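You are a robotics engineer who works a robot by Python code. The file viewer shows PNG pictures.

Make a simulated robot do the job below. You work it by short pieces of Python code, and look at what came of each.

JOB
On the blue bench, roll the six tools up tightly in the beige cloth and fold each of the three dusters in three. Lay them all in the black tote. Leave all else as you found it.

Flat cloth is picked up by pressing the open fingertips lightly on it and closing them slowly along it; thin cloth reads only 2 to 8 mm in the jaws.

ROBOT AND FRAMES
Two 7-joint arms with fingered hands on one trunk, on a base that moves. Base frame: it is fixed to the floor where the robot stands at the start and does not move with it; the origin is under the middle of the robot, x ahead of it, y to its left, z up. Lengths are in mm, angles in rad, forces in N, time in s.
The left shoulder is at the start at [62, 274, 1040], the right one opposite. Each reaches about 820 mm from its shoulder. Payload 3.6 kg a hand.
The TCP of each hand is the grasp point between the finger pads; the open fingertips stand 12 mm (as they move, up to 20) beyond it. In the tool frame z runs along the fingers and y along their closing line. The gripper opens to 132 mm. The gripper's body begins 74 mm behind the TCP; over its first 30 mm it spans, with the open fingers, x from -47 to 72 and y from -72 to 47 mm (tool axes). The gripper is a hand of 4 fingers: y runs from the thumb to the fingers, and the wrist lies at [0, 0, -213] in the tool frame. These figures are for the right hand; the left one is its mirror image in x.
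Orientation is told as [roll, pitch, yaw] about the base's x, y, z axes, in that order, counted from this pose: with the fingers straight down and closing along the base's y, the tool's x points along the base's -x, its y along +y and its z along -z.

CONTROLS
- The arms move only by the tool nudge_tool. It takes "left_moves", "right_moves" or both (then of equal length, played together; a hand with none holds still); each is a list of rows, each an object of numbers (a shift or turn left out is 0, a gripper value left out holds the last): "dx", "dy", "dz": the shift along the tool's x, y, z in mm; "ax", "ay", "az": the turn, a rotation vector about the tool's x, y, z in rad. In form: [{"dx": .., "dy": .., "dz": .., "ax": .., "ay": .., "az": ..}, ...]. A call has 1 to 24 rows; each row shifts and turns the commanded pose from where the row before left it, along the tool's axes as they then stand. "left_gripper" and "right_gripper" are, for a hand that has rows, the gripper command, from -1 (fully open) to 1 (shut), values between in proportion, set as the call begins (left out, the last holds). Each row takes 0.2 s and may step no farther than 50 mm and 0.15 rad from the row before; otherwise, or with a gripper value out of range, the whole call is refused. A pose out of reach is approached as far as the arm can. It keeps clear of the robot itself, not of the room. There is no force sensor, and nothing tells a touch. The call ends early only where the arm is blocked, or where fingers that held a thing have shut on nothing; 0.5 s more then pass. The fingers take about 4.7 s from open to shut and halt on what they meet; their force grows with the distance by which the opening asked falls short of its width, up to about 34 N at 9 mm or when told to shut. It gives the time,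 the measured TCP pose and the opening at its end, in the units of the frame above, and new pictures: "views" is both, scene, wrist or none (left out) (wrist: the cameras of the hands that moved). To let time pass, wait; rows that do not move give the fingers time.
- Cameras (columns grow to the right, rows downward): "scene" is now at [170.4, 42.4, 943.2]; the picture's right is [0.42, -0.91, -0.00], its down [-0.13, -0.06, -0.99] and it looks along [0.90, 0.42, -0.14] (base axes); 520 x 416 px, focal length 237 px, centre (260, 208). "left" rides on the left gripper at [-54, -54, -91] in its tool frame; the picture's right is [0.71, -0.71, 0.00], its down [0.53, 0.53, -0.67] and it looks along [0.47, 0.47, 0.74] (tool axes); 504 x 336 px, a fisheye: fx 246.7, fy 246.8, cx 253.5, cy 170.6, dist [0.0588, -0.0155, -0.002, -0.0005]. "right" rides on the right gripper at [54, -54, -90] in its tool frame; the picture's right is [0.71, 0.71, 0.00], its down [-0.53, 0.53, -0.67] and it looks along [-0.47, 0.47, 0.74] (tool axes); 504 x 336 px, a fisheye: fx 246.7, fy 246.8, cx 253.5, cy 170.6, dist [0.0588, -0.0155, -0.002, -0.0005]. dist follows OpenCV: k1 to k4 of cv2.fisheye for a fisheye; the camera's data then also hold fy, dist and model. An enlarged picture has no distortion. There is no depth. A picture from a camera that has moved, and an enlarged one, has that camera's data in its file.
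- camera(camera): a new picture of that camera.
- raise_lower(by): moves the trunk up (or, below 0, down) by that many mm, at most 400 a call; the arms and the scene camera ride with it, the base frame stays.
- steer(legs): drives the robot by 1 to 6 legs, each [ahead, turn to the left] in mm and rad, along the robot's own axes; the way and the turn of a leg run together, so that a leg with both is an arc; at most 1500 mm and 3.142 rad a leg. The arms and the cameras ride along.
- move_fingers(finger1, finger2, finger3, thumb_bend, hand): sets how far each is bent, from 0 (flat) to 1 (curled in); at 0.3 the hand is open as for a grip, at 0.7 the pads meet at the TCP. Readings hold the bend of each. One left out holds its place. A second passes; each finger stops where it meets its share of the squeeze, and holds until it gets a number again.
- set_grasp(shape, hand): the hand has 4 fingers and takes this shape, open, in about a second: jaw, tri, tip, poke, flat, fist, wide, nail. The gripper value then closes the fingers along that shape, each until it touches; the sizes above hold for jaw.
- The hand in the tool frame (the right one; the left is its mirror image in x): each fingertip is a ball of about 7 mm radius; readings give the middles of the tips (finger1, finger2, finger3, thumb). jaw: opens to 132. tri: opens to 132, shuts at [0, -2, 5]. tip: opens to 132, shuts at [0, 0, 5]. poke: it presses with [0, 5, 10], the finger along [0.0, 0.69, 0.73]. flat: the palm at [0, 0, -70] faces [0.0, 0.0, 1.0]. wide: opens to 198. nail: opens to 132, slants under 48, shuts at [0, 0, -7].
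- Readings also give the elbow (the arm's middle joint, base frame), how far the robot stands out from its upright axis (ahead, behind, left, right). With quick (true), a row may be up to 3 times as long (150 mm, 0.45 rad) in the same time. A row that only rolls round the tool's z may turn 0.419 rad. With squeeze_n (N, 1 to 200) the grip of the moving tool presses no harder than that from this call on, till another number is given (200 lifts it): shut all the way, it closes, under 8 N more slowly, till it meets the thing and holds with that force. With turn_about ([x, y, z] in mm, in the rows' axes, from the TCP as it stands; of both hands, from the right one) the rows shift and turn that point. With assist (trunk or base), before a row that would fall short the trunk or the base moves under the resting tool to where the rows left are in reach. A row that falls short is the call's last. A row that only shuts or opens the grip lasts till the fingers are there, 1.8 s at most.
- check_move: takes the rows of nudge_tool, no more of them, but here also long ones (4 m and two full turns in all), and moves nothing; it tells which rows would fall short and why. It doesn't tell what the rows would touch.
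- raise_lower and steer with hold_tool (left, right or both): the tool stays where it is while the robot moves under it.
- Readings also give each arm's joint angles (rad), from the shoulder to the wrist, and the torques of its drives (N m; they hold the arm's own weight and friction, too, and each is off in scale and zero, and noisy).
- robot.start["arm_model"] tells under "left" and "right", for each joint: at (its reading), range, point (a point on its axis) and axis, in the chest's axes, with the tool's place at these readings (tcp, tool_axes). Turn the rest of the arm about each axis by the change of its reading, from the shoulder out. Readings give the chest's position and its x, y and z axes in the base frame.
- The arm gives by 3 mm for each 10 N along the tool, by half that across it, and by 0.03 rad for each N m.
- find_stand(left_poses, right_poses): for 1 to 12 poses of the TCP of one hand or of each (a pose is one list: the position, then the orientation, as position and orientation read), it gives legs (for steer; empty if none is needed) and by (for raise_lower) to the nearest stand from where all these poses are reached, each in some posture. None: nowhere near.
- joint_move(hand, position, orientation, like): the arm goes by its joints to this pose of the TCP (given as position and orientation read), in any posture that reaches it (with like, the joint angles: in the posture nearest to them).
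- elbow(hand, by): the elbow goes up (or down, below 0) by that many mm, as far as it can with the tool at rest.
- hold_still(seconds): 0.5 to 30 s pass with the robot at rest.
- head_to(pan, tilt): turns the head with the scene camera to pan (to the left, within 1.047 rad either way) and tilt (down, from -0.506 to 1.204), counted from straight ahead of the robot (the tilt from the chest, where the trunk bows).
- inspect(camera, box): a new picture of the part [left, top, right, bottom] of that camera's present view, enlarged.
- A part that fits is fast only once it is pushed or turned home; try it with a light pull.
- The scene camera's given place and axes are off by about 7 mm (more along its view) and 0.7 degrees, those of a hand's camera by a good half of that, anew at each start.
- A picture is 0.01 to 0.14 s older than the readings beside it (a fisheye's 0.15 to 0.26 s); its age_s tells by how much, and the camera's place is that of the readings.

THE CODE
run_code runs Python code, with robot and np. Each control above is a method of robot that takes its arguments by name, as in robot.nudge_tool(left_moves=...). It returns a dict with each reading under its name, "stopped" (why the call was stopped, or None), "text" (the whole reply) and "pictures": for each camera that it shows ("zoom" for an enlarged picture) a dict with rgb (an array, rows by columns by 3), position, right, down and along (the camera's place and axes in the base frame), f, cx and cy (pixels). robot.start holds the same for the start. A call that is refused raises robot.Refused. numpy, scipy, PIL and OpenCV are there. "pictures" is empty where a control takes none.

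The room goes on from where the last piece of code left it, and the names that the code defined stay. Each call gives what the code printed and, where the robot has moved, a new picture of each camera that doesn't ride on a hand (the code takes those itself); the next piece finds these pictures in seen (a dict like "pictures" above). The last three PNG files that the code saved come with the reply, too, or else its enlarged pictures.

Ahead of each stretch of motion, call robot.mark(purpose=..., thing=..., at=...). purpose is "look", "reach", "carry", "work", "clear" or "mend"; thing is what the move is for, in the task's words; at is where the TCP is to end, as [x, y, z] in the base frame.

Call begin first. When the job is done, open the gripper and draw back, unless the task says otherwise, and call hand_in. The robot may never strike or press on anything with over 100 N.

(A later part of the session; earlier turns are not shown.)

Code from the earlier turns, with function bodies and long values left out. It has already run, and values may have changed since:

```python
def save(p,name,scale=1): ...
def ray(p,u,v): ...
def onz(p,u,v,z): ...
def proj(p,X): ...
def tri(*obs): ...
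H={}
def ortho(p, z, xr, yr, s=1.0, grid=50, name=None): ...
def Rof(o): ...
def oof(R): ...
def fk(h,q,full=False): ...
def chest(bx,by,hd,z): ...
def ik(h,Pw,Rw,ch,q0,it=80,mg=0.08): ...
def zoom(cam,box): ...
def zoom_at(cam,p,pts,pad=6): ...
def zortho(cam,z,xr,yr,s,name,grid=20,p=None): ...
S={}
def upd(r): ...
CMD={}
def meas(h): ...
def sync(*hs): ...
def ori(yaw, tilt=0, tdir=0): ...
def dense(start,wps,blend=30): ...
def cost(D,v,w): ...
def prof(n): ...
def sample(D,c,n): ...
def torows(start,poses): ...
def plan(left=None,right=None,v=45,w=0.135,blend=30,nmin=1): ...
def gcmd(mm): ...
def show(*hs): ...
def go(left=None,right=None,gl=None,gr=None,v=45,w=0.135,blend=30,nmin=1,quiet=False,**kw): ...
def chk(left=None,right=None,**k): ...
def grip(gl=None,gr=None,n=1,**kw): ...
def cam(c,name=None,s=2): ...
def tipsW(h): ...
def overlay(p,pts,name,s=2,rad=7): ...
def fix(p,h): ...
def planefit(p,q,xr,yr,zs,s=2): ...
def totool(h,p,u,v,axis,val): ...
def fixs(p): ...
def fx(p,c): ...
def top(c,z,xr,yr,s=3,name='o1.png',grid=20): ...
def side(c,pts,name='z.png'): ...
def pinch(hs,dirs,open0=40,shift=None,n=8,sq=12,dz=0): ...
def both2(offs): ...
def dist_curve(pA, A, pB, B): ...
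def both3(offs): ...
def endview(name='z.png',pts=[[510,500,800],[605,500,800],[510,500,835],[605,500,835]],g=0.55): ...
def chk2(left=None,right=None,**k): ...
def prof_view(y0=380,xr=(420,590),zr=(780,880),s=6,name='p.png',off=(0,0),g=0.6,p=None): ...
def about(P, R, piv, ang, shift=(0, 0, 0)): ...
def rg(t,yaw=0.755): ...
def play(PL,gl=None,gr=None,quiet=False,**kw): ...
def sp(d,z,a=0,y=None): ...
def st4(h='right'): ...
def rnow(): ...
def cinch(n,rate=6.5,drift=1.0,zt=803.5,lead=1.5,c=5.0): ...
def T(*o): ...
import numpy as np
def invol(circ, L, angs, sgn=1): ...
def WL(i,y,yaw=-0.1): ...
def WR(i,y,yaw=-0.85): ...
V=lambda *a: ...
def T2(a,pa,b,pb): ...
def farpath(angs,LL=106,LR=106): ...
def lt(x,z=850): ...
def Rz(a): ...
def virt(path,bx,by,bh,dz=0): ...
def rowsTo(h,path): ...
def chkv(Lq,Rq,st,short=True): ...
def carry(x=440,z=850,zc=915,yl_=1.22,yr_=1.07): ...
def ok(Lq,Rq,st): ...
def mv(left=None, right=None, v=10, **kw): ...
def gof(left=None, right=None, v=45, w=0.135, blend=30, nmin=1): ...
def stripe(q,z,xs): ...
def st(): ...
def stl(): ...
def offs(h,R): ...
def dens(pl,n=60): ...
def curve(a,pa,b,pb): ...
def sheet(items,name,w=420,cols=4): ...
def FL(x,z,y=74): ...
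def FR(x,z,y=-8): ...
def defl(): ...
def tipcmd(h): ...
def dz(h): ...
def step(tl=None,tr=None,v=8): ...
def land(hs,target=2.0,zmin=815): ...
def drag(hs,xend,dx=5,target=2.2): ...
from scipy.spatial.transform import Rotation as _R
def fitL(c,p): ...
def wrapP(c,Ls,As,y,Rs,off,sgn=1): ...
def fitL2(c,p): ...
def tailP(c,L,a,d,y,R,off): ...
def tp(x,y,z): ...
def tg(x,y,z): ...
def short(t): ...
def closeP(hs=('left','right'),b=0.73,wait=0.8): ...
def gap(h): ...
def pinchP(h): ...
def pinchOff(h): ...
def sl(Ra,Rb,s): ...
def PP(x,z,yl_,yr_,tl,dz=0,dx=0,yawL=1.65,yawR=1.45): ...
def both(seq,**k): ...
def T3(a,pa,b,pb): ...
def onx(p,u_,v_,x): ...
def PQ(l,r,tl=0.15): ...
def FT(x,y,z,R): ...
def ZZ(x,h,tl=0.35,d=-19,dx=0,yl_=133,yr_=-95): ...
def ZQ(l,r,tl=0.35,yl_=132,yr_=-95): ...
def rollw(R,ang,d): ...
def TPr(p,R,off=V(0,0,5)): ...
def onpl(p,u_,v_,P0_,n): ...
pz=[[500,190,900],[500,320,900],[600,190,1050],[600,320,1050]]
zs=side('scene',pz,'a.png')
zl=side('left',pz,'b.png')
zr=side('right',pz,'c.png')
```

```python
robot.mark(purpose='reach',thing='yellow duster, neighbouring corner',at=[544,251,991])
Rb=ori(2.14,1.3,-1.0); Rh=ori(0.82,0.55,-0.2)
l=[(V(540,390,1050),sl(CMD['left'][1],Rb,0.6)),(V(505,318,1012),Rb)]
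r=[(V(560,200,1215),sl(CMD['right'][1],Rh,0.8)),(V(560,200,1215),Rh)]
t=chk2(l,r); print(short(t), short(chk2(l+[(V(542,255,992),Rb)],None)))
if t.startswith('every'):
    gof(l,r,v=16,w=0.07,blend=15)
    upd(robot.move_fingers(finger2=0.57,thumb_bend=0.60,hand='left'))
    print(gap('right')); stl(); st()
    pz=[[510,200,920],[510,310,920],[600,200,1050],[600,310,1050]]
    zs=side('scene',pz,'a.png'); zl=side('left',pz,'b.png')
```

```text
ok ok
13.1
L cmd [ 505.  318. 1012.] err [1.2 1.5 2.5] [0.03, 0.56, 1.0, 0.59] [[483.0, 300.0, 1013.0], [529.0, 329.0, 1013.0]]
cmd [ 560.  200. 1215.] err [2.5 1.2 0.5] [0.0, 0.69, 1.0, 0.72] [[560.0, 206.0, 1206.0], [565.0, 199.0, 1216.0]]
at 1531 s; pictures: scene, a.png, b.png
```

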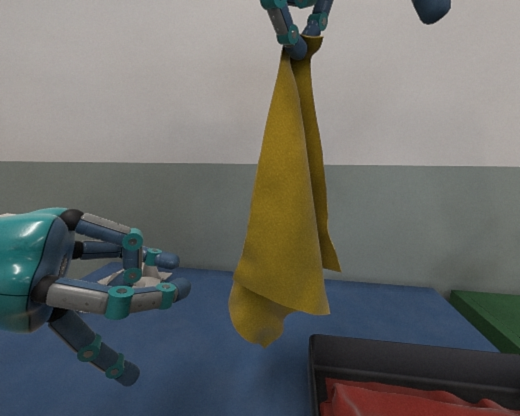

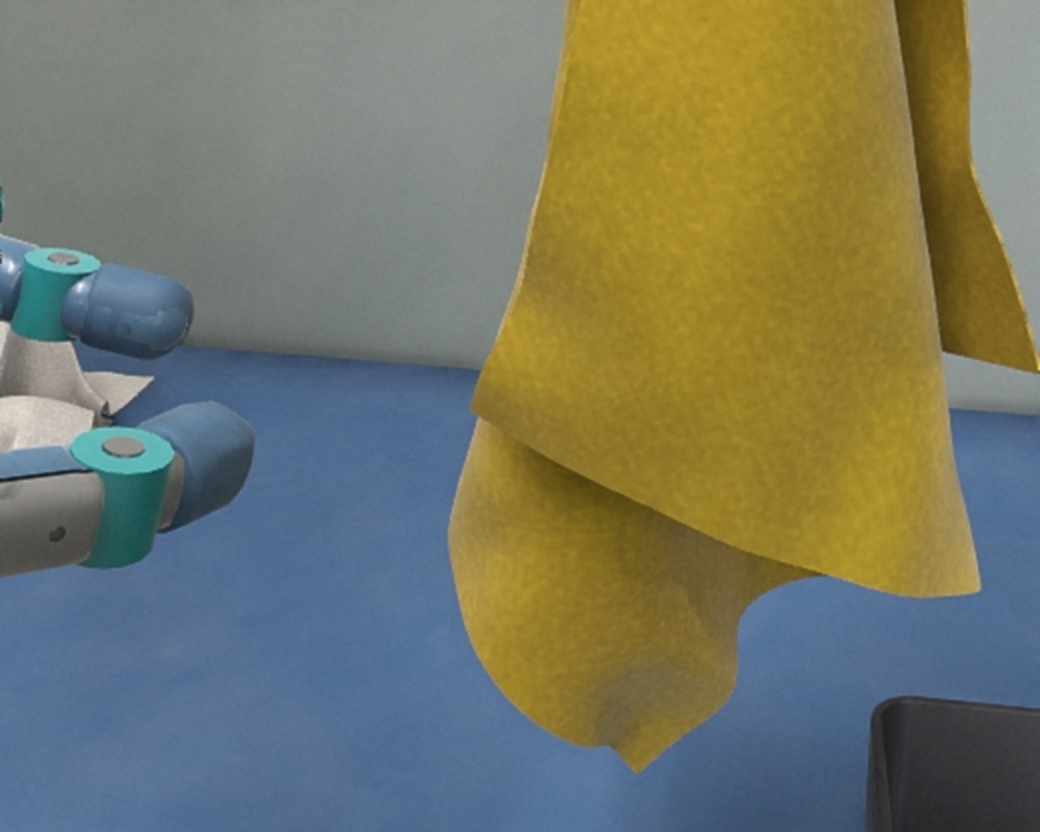

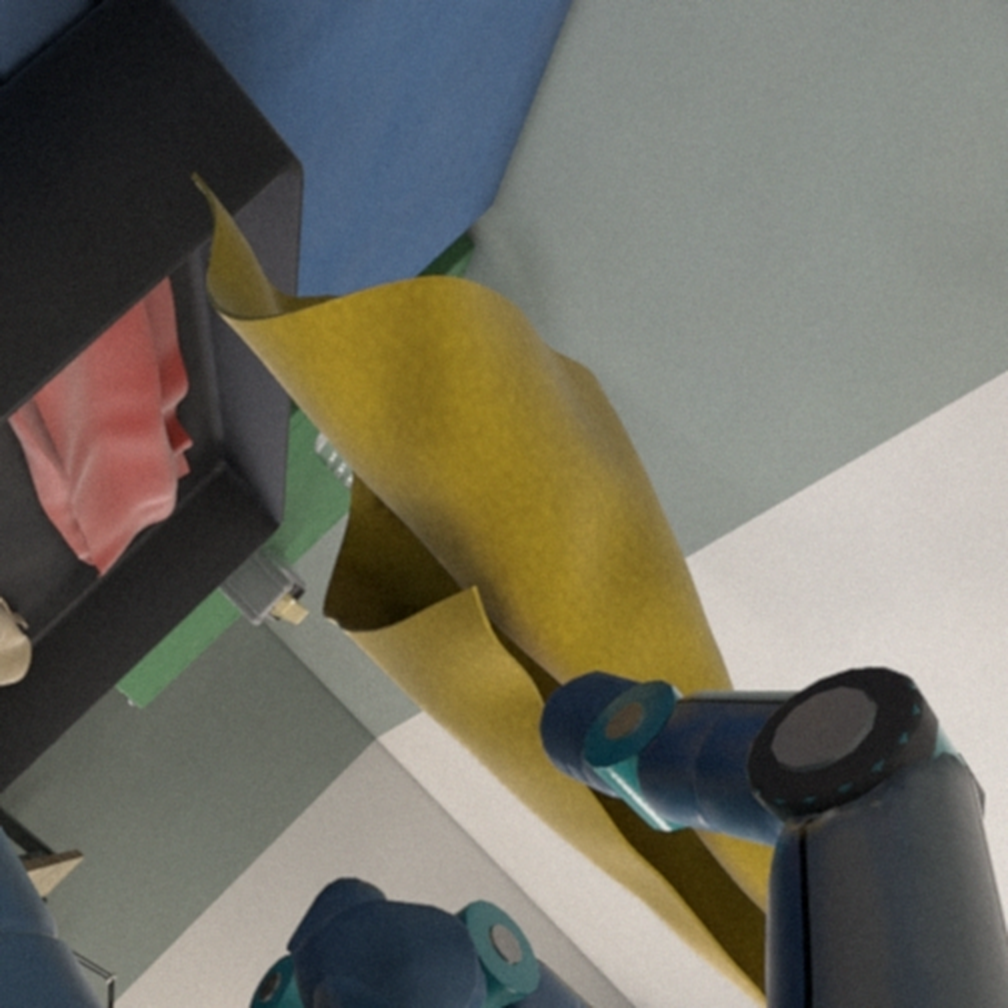

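```python
print('corner',T2(zs,(471,410),zl,(475,587)))
print('bottom',T2(zs,(638,772),zl,(195,175)))
print('foldR',T2(zs,(980,590),zl,(325,615)))
print('hem low'); curve(zs,[(530,448),(620,492),(740,548),(830,576)],zl,[(475,587),(430,608),(385,628),(355,632),(325,615)])
print('hem up'); curve(zs,[(495,350),(520,280),(540,190),(560,70)],zl,[(475,587),(487,620),(520,665),(548,705),(600,795),(670,905),(760,985)])
print('body hem'); curve(zs,[(450,540),(465,630),(520,710),(590,745)],zl,[(195,175),(212,240),(212,295),(240,318),(300,312),(400,280),(460,277),(520,310),(560,355)])
```

```text
corner (array([548.5, 270.7, 981.8]), [4.6, 4.6])
bottom (array([573.4, 234.7, 872.7]), [5.3, 5.3])
foldR (array([540. , 162.5, 952.6]), [4.8, 4.8])
hem low
(530, 448) [533.2 254.7 977.5] [0.1, 0.1] [382. 628.]
(620, 492) [530.8 235.9 970.2] [0.1, 0.1] [347. 627.]
(740, 548) [532.4 211.5 960.3] [1.9, 1.9] [325. 615.]
(830, 576) [534.6 193.3 956.5] [4.1, 4.1] [325. 615.]
hem up
(495, 350) [551.3 265.4 989.6] [0.1, 0.1] [481. 605.]
(520, 280) [ 550.7  259.5 1006.6] [0.1, 0.1] [522. 667.]
(540, 190) [ 549.4  254.7 1027.3] [0.1, 0.1] [566. 736.]
(560, 70) [ 546.5  249.7 1053.7] [0.1, 0.1] [614. 816.]
body hem
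(450, 540) [566.6 280.6 932.6] [0.2, 0.2] [357. 294.]
(465, 630) [550.6 273.6 920.6] [0.1, 0.1] [250. 317.]
(520, 710) [563.6 263.3 891.3] [1.5, 1.5] [195. 175.]
(590, 745) [569.5 246.5 880.5] [3.6, 3.6] [195. 175.]
at 1531 s; pictures: none, as the robot has not moved
```

```python
zs=side('scene',pz,'a.png'); zl=side('left',pz,'b.png'); zr=side('right',pz,'c.png')
```

```text
at 1531 s; pictures: a.png, b.png, c.png
```

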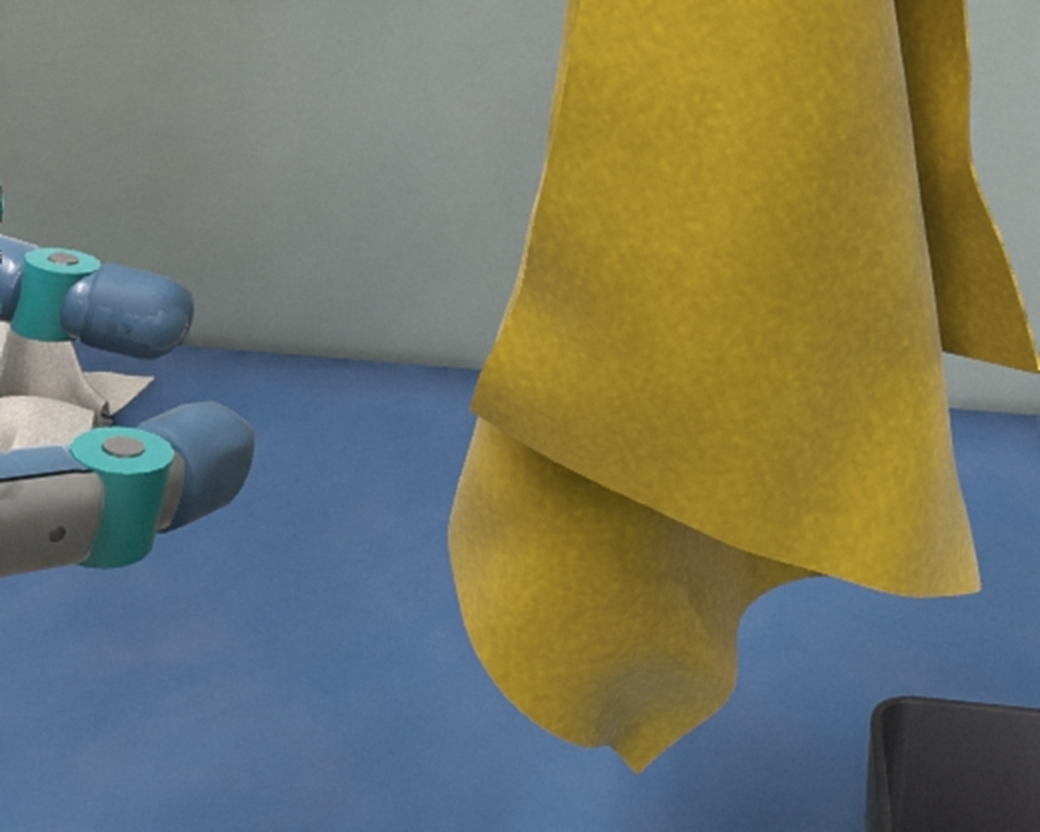

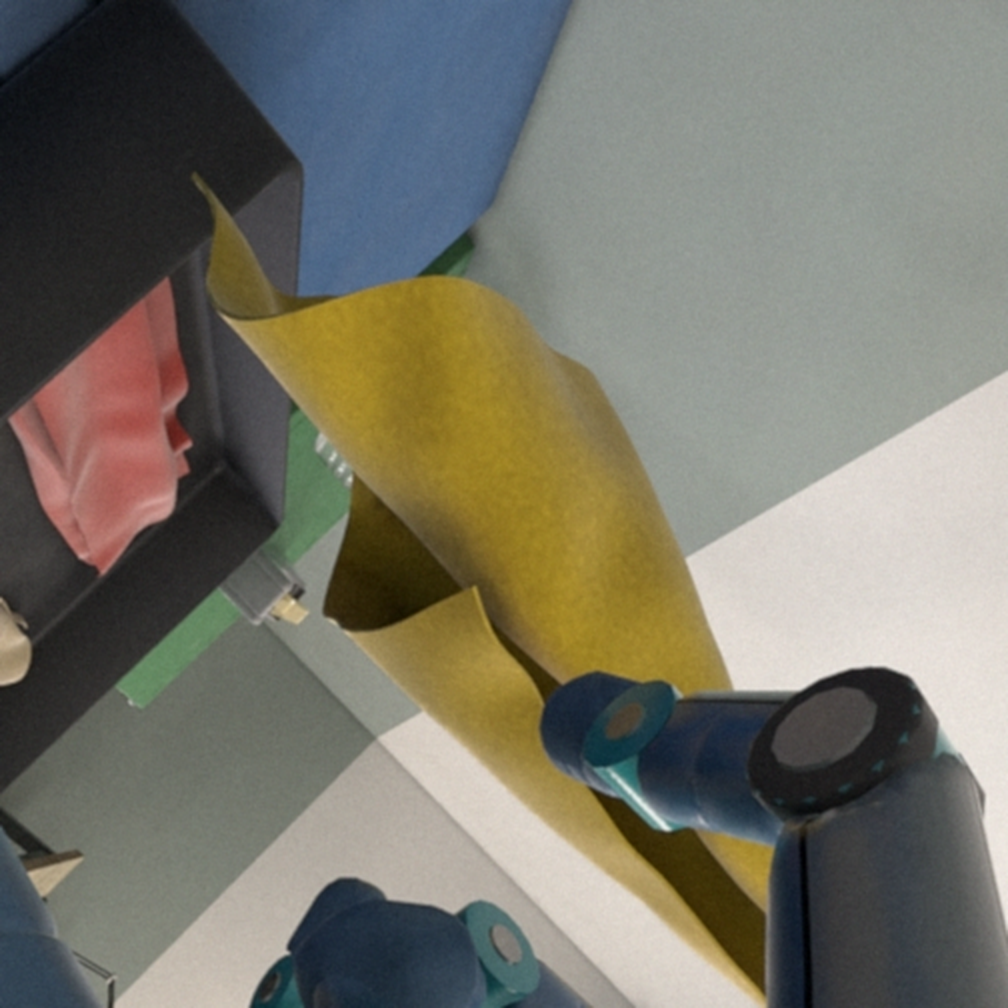

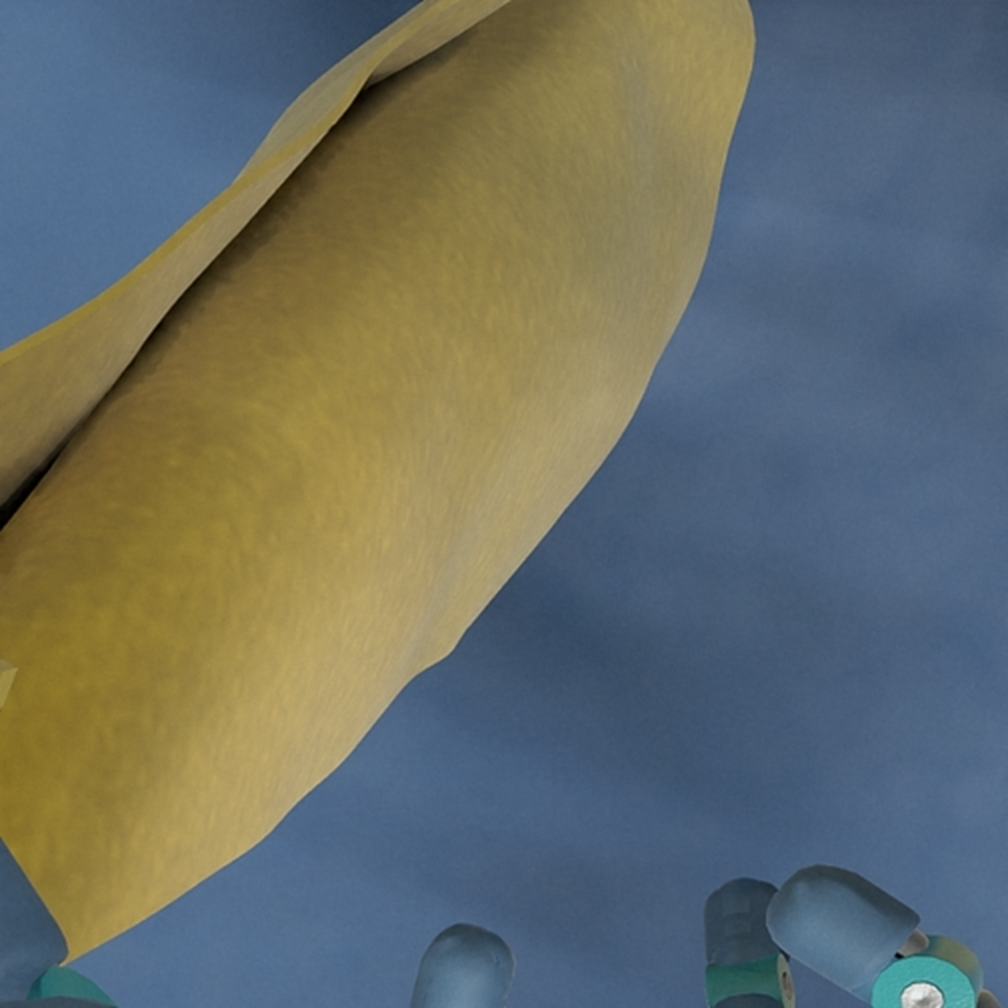

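```python
def miss(p,q,X):
    o,d=ray(p,q[0]/2,q[1]/2); d=d/np.linalg.norm(d); w_=X-o; return w_-d*(w_@d)
T=tipsW('left')
m1=miss(zs,(160,323),T[3]); m2=miss(zs,(216,441),T[1]); print(m1.round(1),m2.round(1))
print('left cam thumb',miss(zl,(587,730),T[3]).round(1))
def shift(p,m): q=dict(p); q['position']=p['position']+m; return q
zc=shift(zs,(m1+m2)/2)
print('corner',T2(zc,(471,410),zl,(475,587)))
print('bottom',T2(zc,(638,772),zl,(195,175)))
print('foldR',T2(zc,(980,590),zl,(325,615)))
print('hem low'); curve(zc,[(530,448),(620,492),(740,548),(830,576)],zl,[(475,587),(430,608),(385,628),(355,632),(325,615)])
print('hem up'); curve(zc,[(495,350),(520,280),(540,190),(560,70)],zl,[(475,587),(487,620),(520,665),(548,705),(600,795),(670,905),(760,985)])
print('body hem'); curve(zc,[(450,540),(465,630),(520,710),(590,745)],zl,[(195,175),(212,240),(212,295),(240,318),(300,312),(400,280),(460,277),(520,310),(560,355)])
ps=shift(fx(cam('scene'),'scene'),(m1+m2)/2)
c0=V(562.5,201,0); Rr_=_R.from_rotvec([0,0,-0.7]).as_matrix()
pb=dict(ps); pb['position']=c0+Rr_@(ps['position']-c0)
for k in ('right','down','along'): pb[k]=Rr_@ps[k]
for a,b in [((468,598),(466,562)),((612,610),(660,628)),((489,727),(530,694)),((628,520),(682,542))]: print(T3(pb,a,ps,b))
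```

```text
[3.5 0.6 7.9] [2.7 2.9 6.8]
left cam thumb [-0.1  0.1  0.7]
corner (array([550.2, 271.9, 985.4]), [0.5, 0.5])
bottom (array([574.7, 236.9, 876.8]), [1.7, 1.7])
foldR (array([541.9, 163.9, 956. ]), [0.9, 0.9])
hem low
(530, 448) [542.2 257.6 981.2] [0.1, 0.1] [422. 611.]
(620, 492) [536.2 238.  976.1] [0.1, 0.1] [378. 629.]
(740, 548) [534.5 213.3 965.9] [0.1, 0.1] [338. 622.]
(830, 576) [536.5 194.9 959.9] [0.2, 0.2] [325. 615.]
hem up
(495, 350) [549.3 266.1 999.2] [0.3, 0.3] [503. 642.]
(520, 280) [ 549.5  260.5 1015.5] [0.0, 0.0] [543. 698.]
(540, 190) [ 547.2  255.6 1036.5] [0.1, 0.1] [585. 768.]
(560, 70) [ 544.8  250.8 1062.2] [0.2, 0.2] [630. 843.]
body hem
(450, 540) [573.5 283.4 937. ] [0.0, 0.0] [401. 280.]
(465, 630) [556.1 276.  925.8] [0.1, 0.1] [289. 313.]
(520, 710) [551.8 262.6 909.2] [0.2, 0.2] [213. 296.]
(590, 745) [570.8 248.8 884.7] [0.1, 0.1] [195. 175.]
(array([571.9, 275.5, 974.6]), [3.5, 3.5])
(array([589.7, 153.5, 918.7]), [2.2, 2.2])
(array([616. , 239.4, 842. ]), [1.8, 1.8])
(array([587. , 144.1, 983.2]), [0.2, 0.2])
at 1531 s; pictures: none, as the robot has not moved
```

```python
upd(robot.move_fingers(finger2=0.56,thumb_bend=0.54,hand='left'))
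th=np.array(S['left_fingertips'])[3]; print(th)
def TH(x,y,z,R): return (V(x,y,z)-R@th-V(1.2,1.5,2.4),R)
l=[TH(561,297,995,Rb),TH(559,276,994,Rb),TH(555,260,994,Rb)]
t=chk2(l,None); print(short(t))
if t.startswith('every'):
    gof(l,None,v=9,blend=6); stl()
    zs=side('scene',pz,'a.png'); zl=side('left',pz,'b.png')
```

```text
[ -0.2 -32.4   4.6]
ok
L cmd [524.2 244.7 993. ] err [1.1 1.  2.1] [0.03, 0.56, 1.0, 0.54] [[503.0, 226.0, 994.0], [555.0, 260.0, 994.0]]
at 1535 s; pictures: scene, a.png, b.png
```

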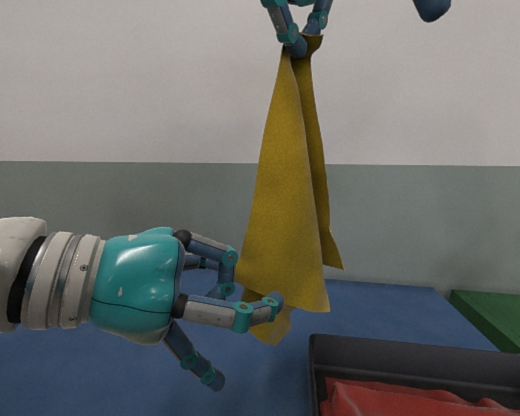

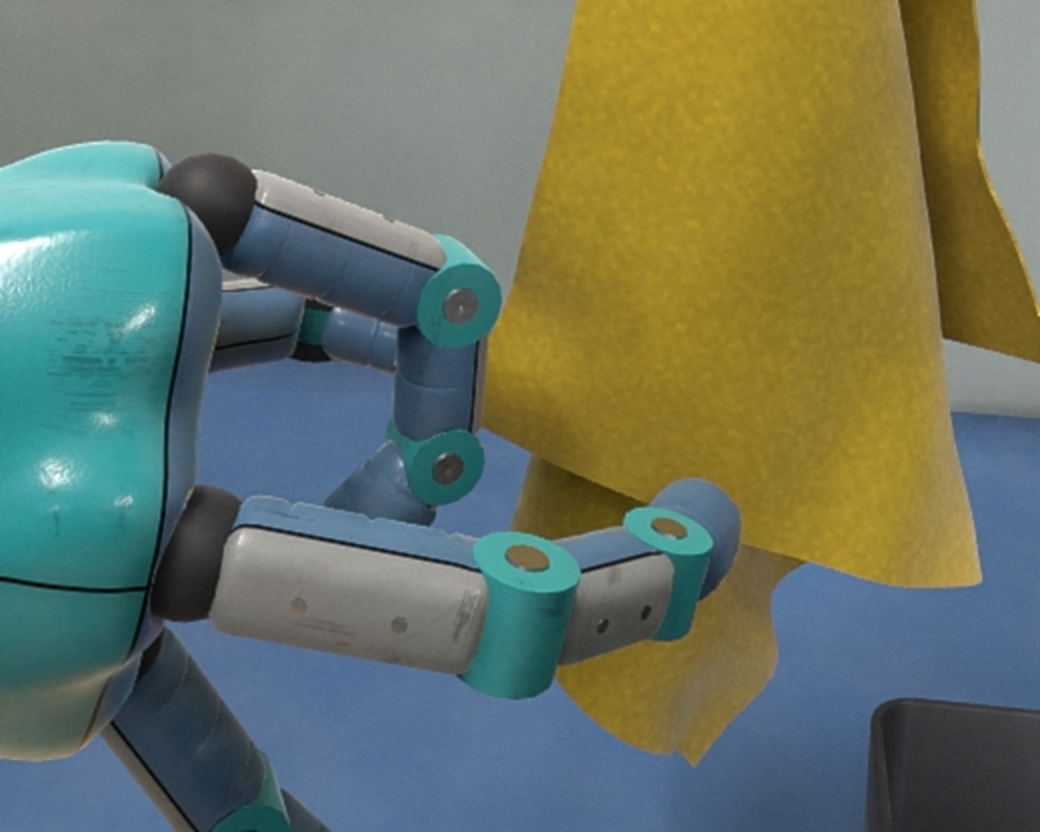

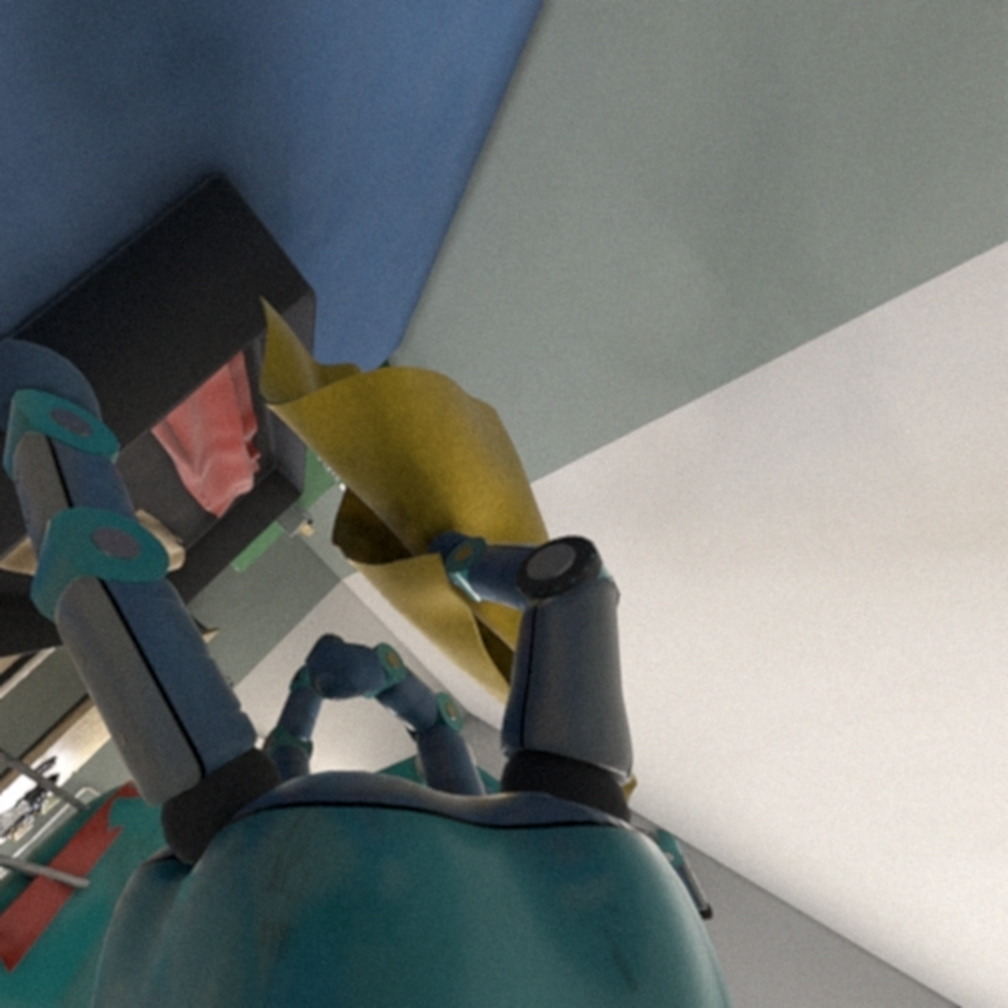

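```python
gof([(CMD['left'][0]+V(3,3,2),Rb)],None,v=8)
closeP(('left',),0.73,1.0); print(gap('left'),gap('right'),pinchP('left').round(1)); stl()
zs=side('scene',pz,'a.png'); zl=side('left',[[515,230,965],[515,275,965],[555,230,1030],[555,275,1030]],'b.png')
```

```text
12.8 13.1 [527.5 244.9 995.7]
L cmd [527.2 247.7 995. ] err [1.1 1.5 1.6] [0.03, 0.69, 1.0, 0.71] [[523.0, 240.0, 995.0], [532.0, 249.0, 997.0]]
at 1541 s; pictures: scene, a.png, b.png
```

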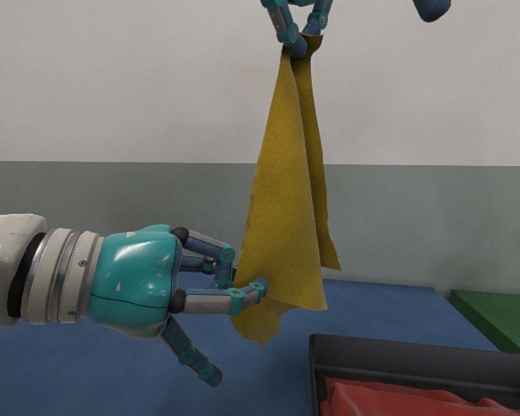

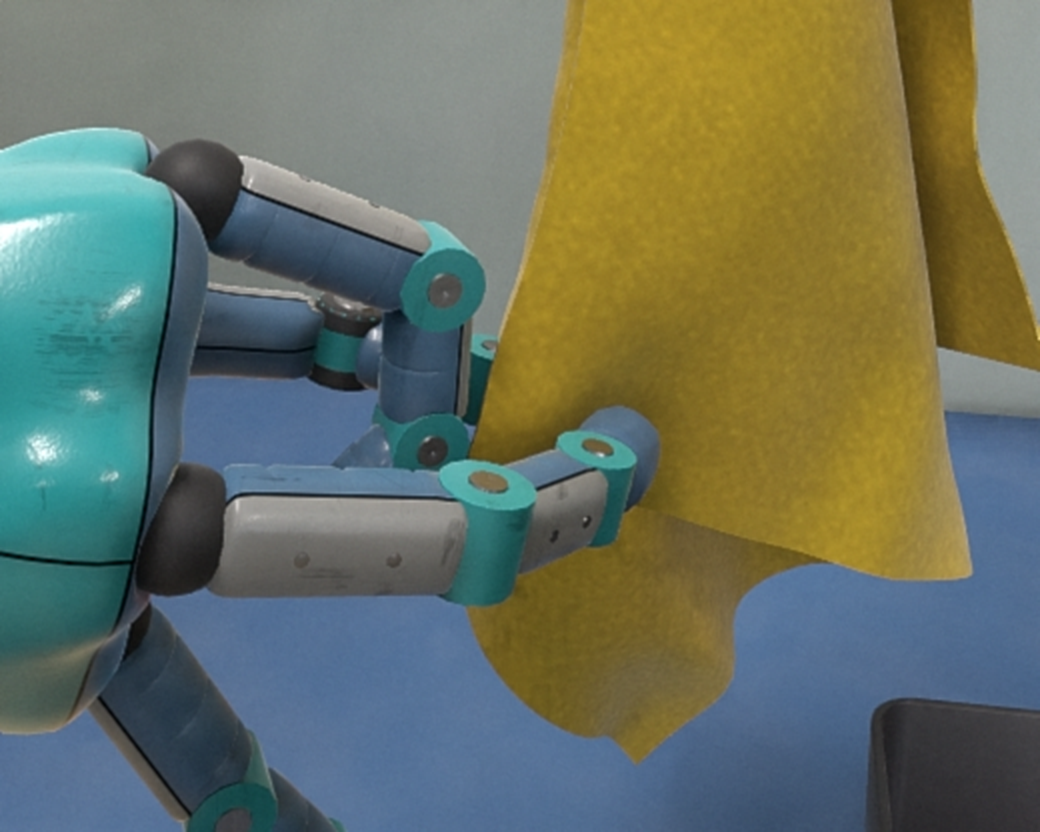

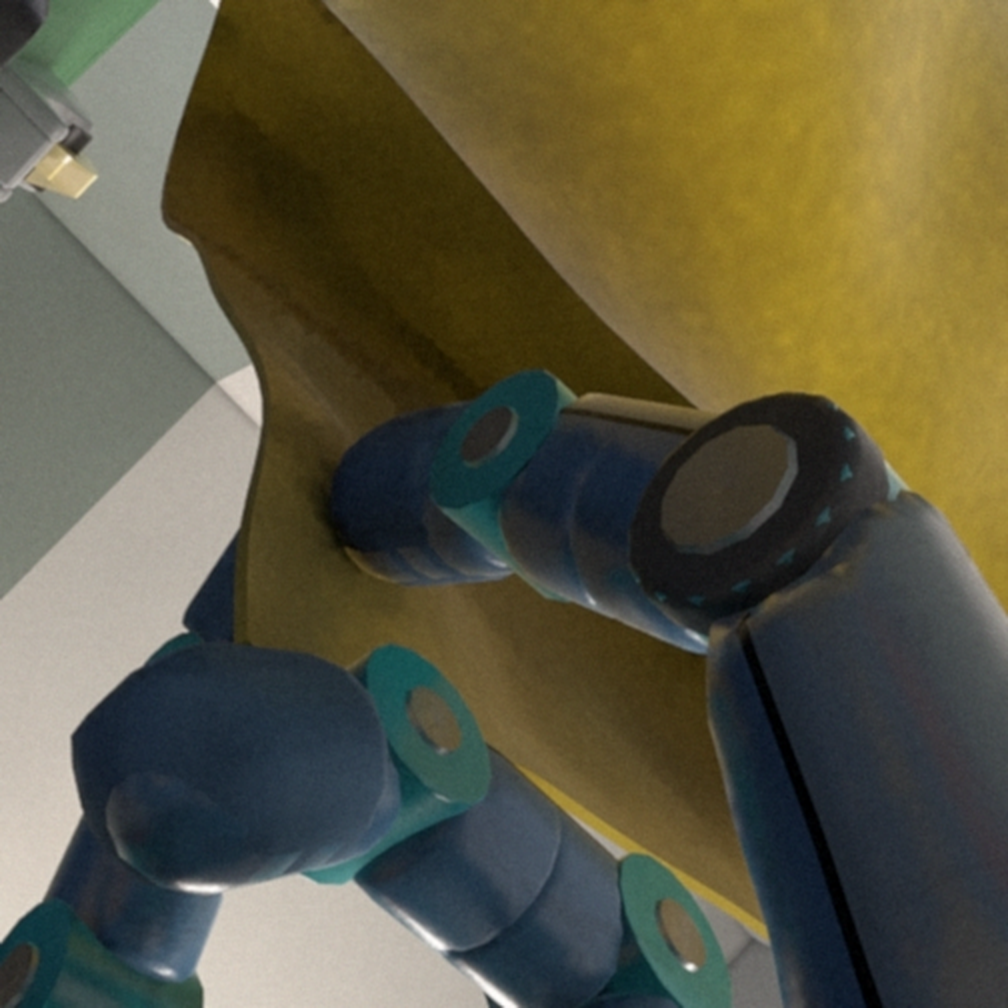

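```python
offL=pinchOff('left'); offR=pinchOff('right'); print(offL.round(1),offR.round(1),np.linalg.norm(pinchP('left')-pinchP('right')))
kw=dict(yawL=1.55,yawR=1.55)
fin=PP(550,1135,130,-85,0.35,dz=0,**kw)
mid=PP(555,1160,240,35,0.4,dz=-20,**kw)
l=[(V(535,275,1065),sl(CMD['left'][1],fin[0][1],0.45)),mid[0],fin[0]]
r=[(V(560,135,1205),sl(CMD['right'][1],fin[1][1],0.5)),mid[1],fin[1]]
for a,b in zip(l,r): print(np.linalg.norm(a[0]-b[0]).round())
t=chk2(l,r); print(short(t))
if t.startswith('every'):
    robot.mark(purpose='carry',thing='yellow duster, spread over the tote',at=[550,130,1135])
    gof(l,r,v=26,w=0.12)
    upd(robot.head_to(pan=-0.45,tilt=0.45))
    print(gap('left'),gap('right'),pinchP('left').round(1),pinchP('right').round(1))
    cam('scene','a.png'); cam('left','b.png'); cam('right','c.png');
```

```text
[0.  3.  3.3] [0.3 2.9 3.8] 222.12164683570626
200.0
207.0
216.0
ok
13.6 13.1 [ 551.2  130.6 1135.3] [ 550.5  -84.8 1135.4]
at 1547 s; pictures: scene, a.png, b.png, c.png
```

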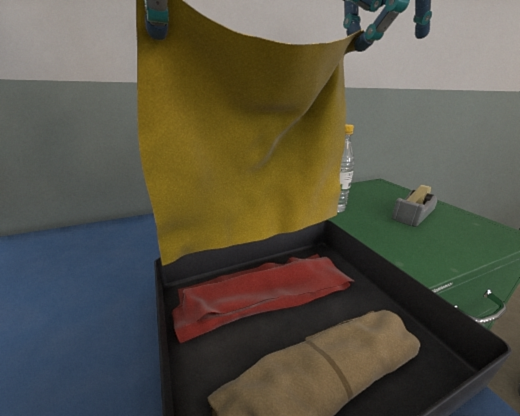

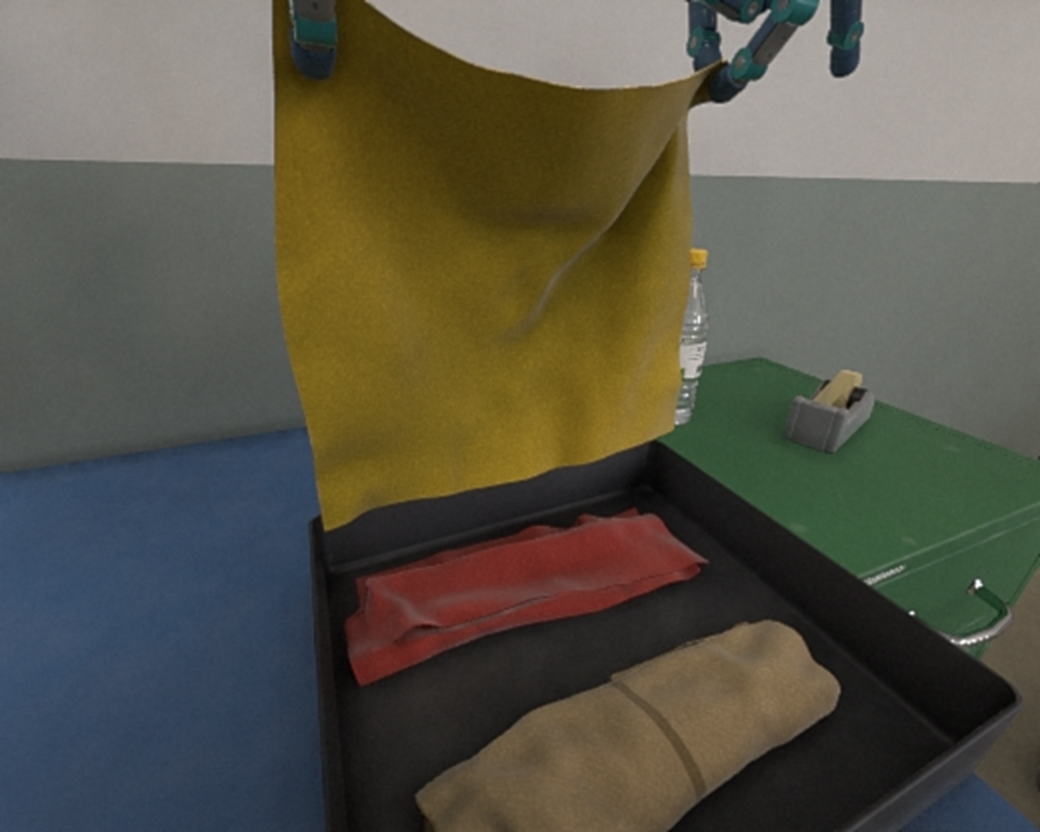

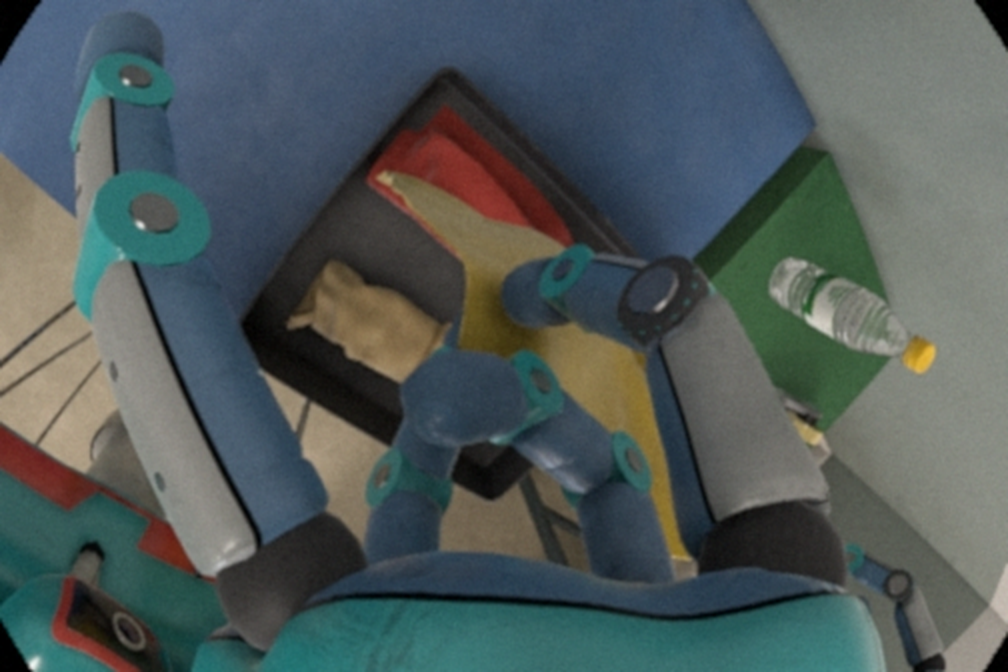

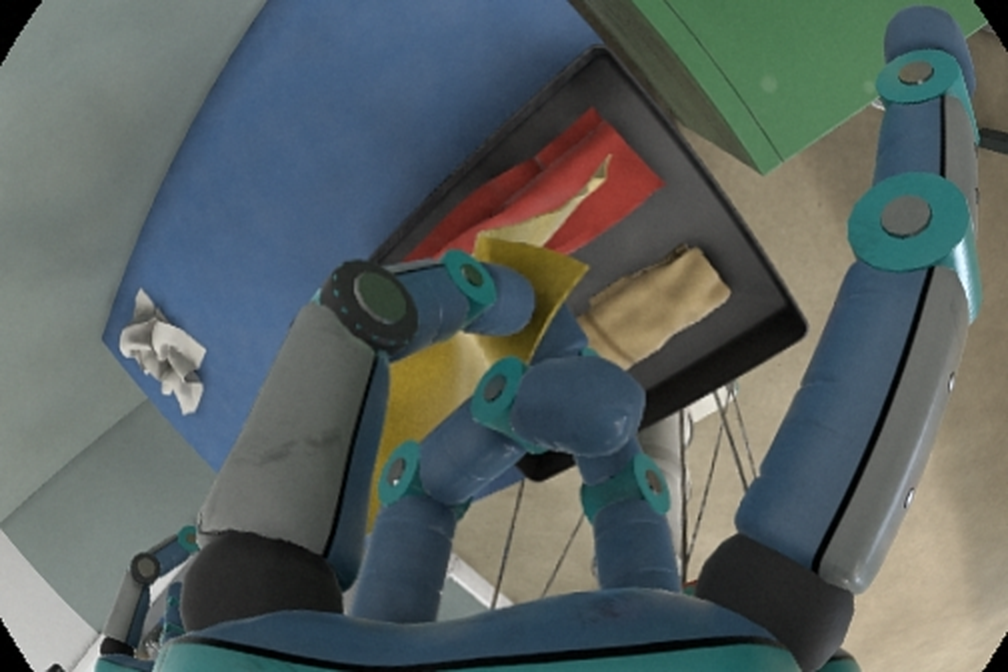

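```python
ps=fx(H['scene'],'scene'); pl=fx(H['left'],'left'); pr=fx(H['right'],'right')
print('tip miss',miss(ps,(313,58),tipsW('left')[1]).round(1),miss(ps,(724,88),tipsW('right')[1]).round(1))
print('red corners',T3(ps,(360,686),pl,(368,182)),T3(ps,(707,563),pr,(662,182)))
print(T3(ps,(325,531),pl,(380,175)),T3(ps,(675,428),pr,(610,155)))
for q in [(325,531),(380,505),(470,490),(570,465),(675,428),(280,290),(692,230),(600,88)]: print(q,onx(ps,q[0]/2,q[1]/2,545))
top('scene',812,(360,640),(-150,190),3,'a.png')
zs=side('scene',[[540,-120,1100],[540,170,1100],[540,-120,1170],[540,170,1170]],'b.png')
```

```text
tip miss [-0.1 -2.4 -0.7] [ 5.6  4.5 -5.3]
red corners (array([511.2, 161.2, 804. ]), [5.6, 5.6]) (array([ 503.2, -110.4,  800.2]), [4.0, 4.0])
(array([533.3, 163.4, 909.6]), [4.2, 4.2]) (array([ 554.4, -102.1,  906. ]), [4.1, 4.1])
(325, 531) [545.  167.9 900.5]
(380, 505) [545.  134.7 908.8]
(470, 490) [545.   76.5 902.5]
(570, 465) [545.   -1.  901.4]
(675, 428) [545.  -98.4 910.2]
(280, 290) [ 545.   164.  1041.1]
(692, 230) [ 545.   -85.3 1059.1]
(600, 88) [ 545.    -6.9 1131.2]
at 1547 s; pictures: a.png, b.png
```

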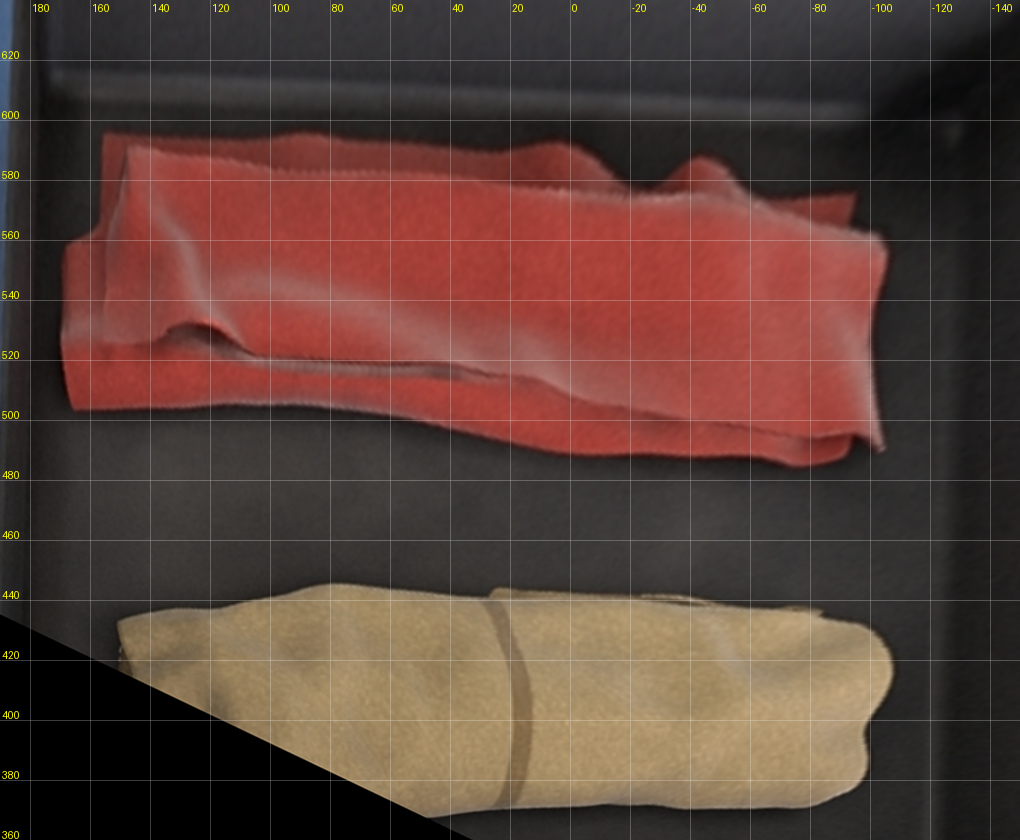

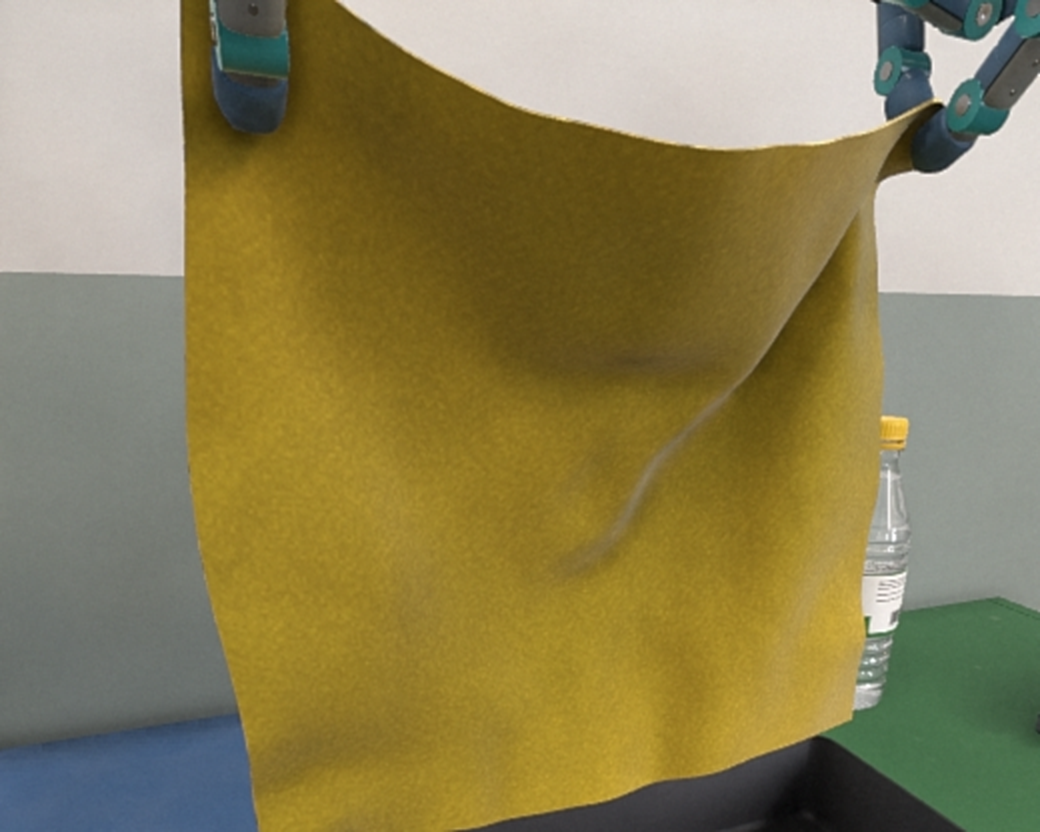

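```python
zf=813
robot.mark(purpose='work',thing='yellow duster, fold in three',at=[507,134,964])
both([ZQ((600,285),(585,288),yl_=132,yr_=-90),ZQ((607,243),(589,247),yl_=133,yr_=-92)],v=16,blend=15)
upd(robot.hold_still(seconds=0.5))
print(gap('left'),gap('right'),pinchP('left').round(1),pinchP('right').round(1))
pz=[[560,-130,800],[560,180,800],[620,-130,900],[620,180,900]]
zs=side('scene',pz,'a.png'); cam('left','b.png'); cam('right','c.png');
```

```text
13.6 13.1 [ 608.2  133.6 1056.9] [ 590.1  -92.3 1060.7]
at 1551 s; pictures: scene, a.png, b.png, c.png
```

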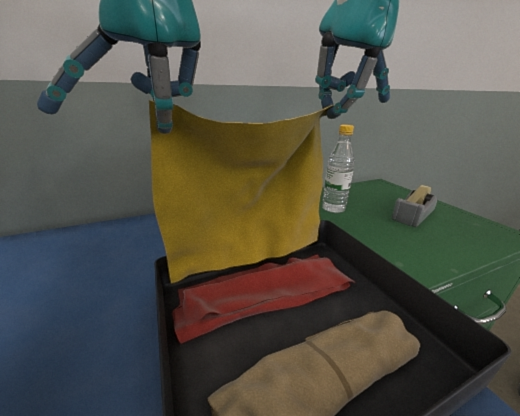

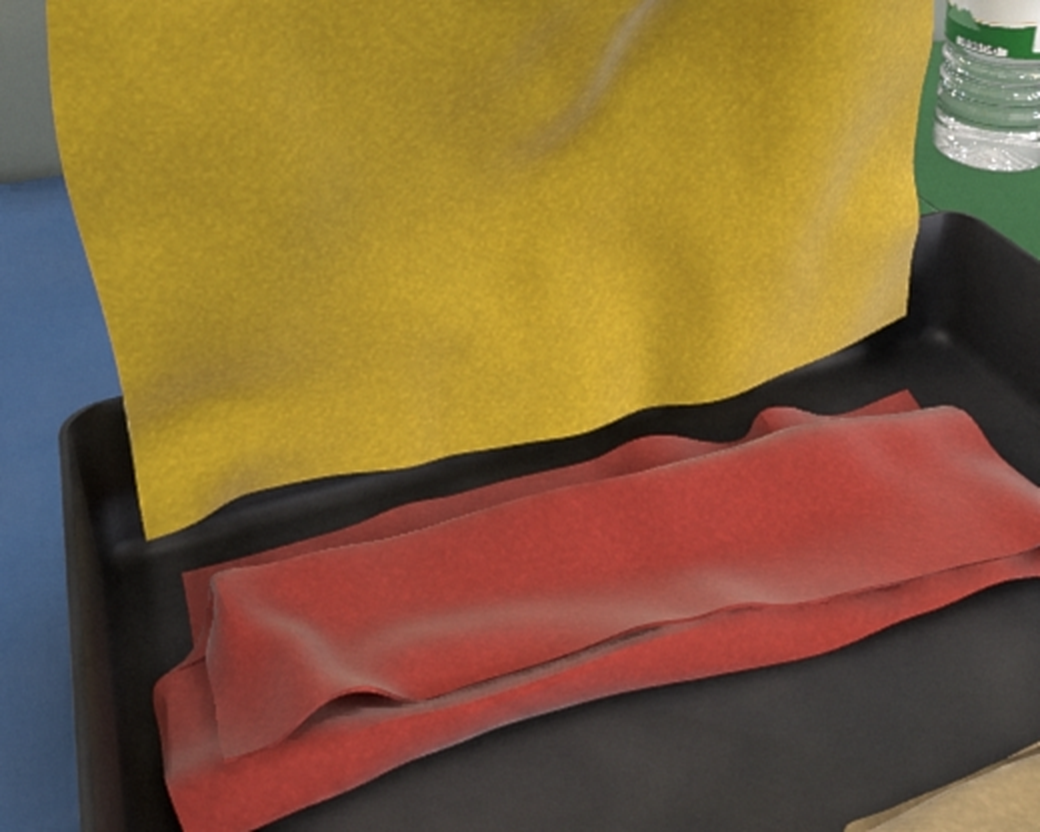

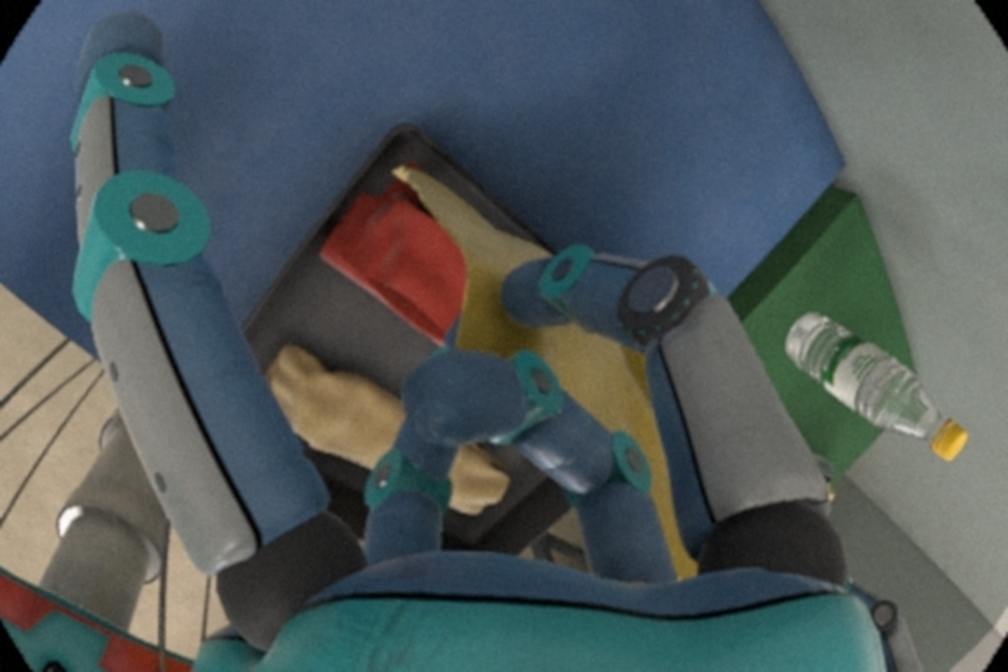

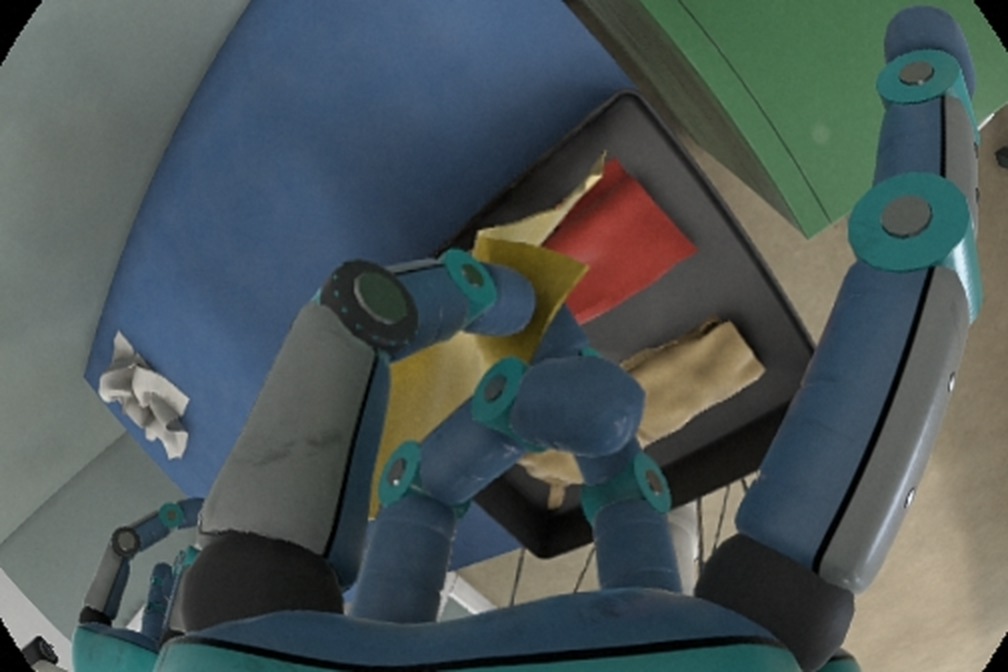

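```python
yk=dict(yl_=133,yr_=-92)
both([ZQ((607,227),(590,231),**yk),ZQ((589,213),(572,217),**yk),ZQ((561,190),(545,194),**yk),ZQ((510,150),(495,154),**yk)],v=14,blend=8)
print(gap('left'),gap('right'))
zs=side('scene',[[490,-135,800],[490,180,800],[620,-135,950],[620,180,950]],'a.png'); top('left',814,(480,640),(20,190),4,'b.png'); top('right',814,(480,640),(-145,25),4,'c.png');
```

```text
13.6 13.1
at 1555 s; pictures: scene, a.png, b.png, c.png
```

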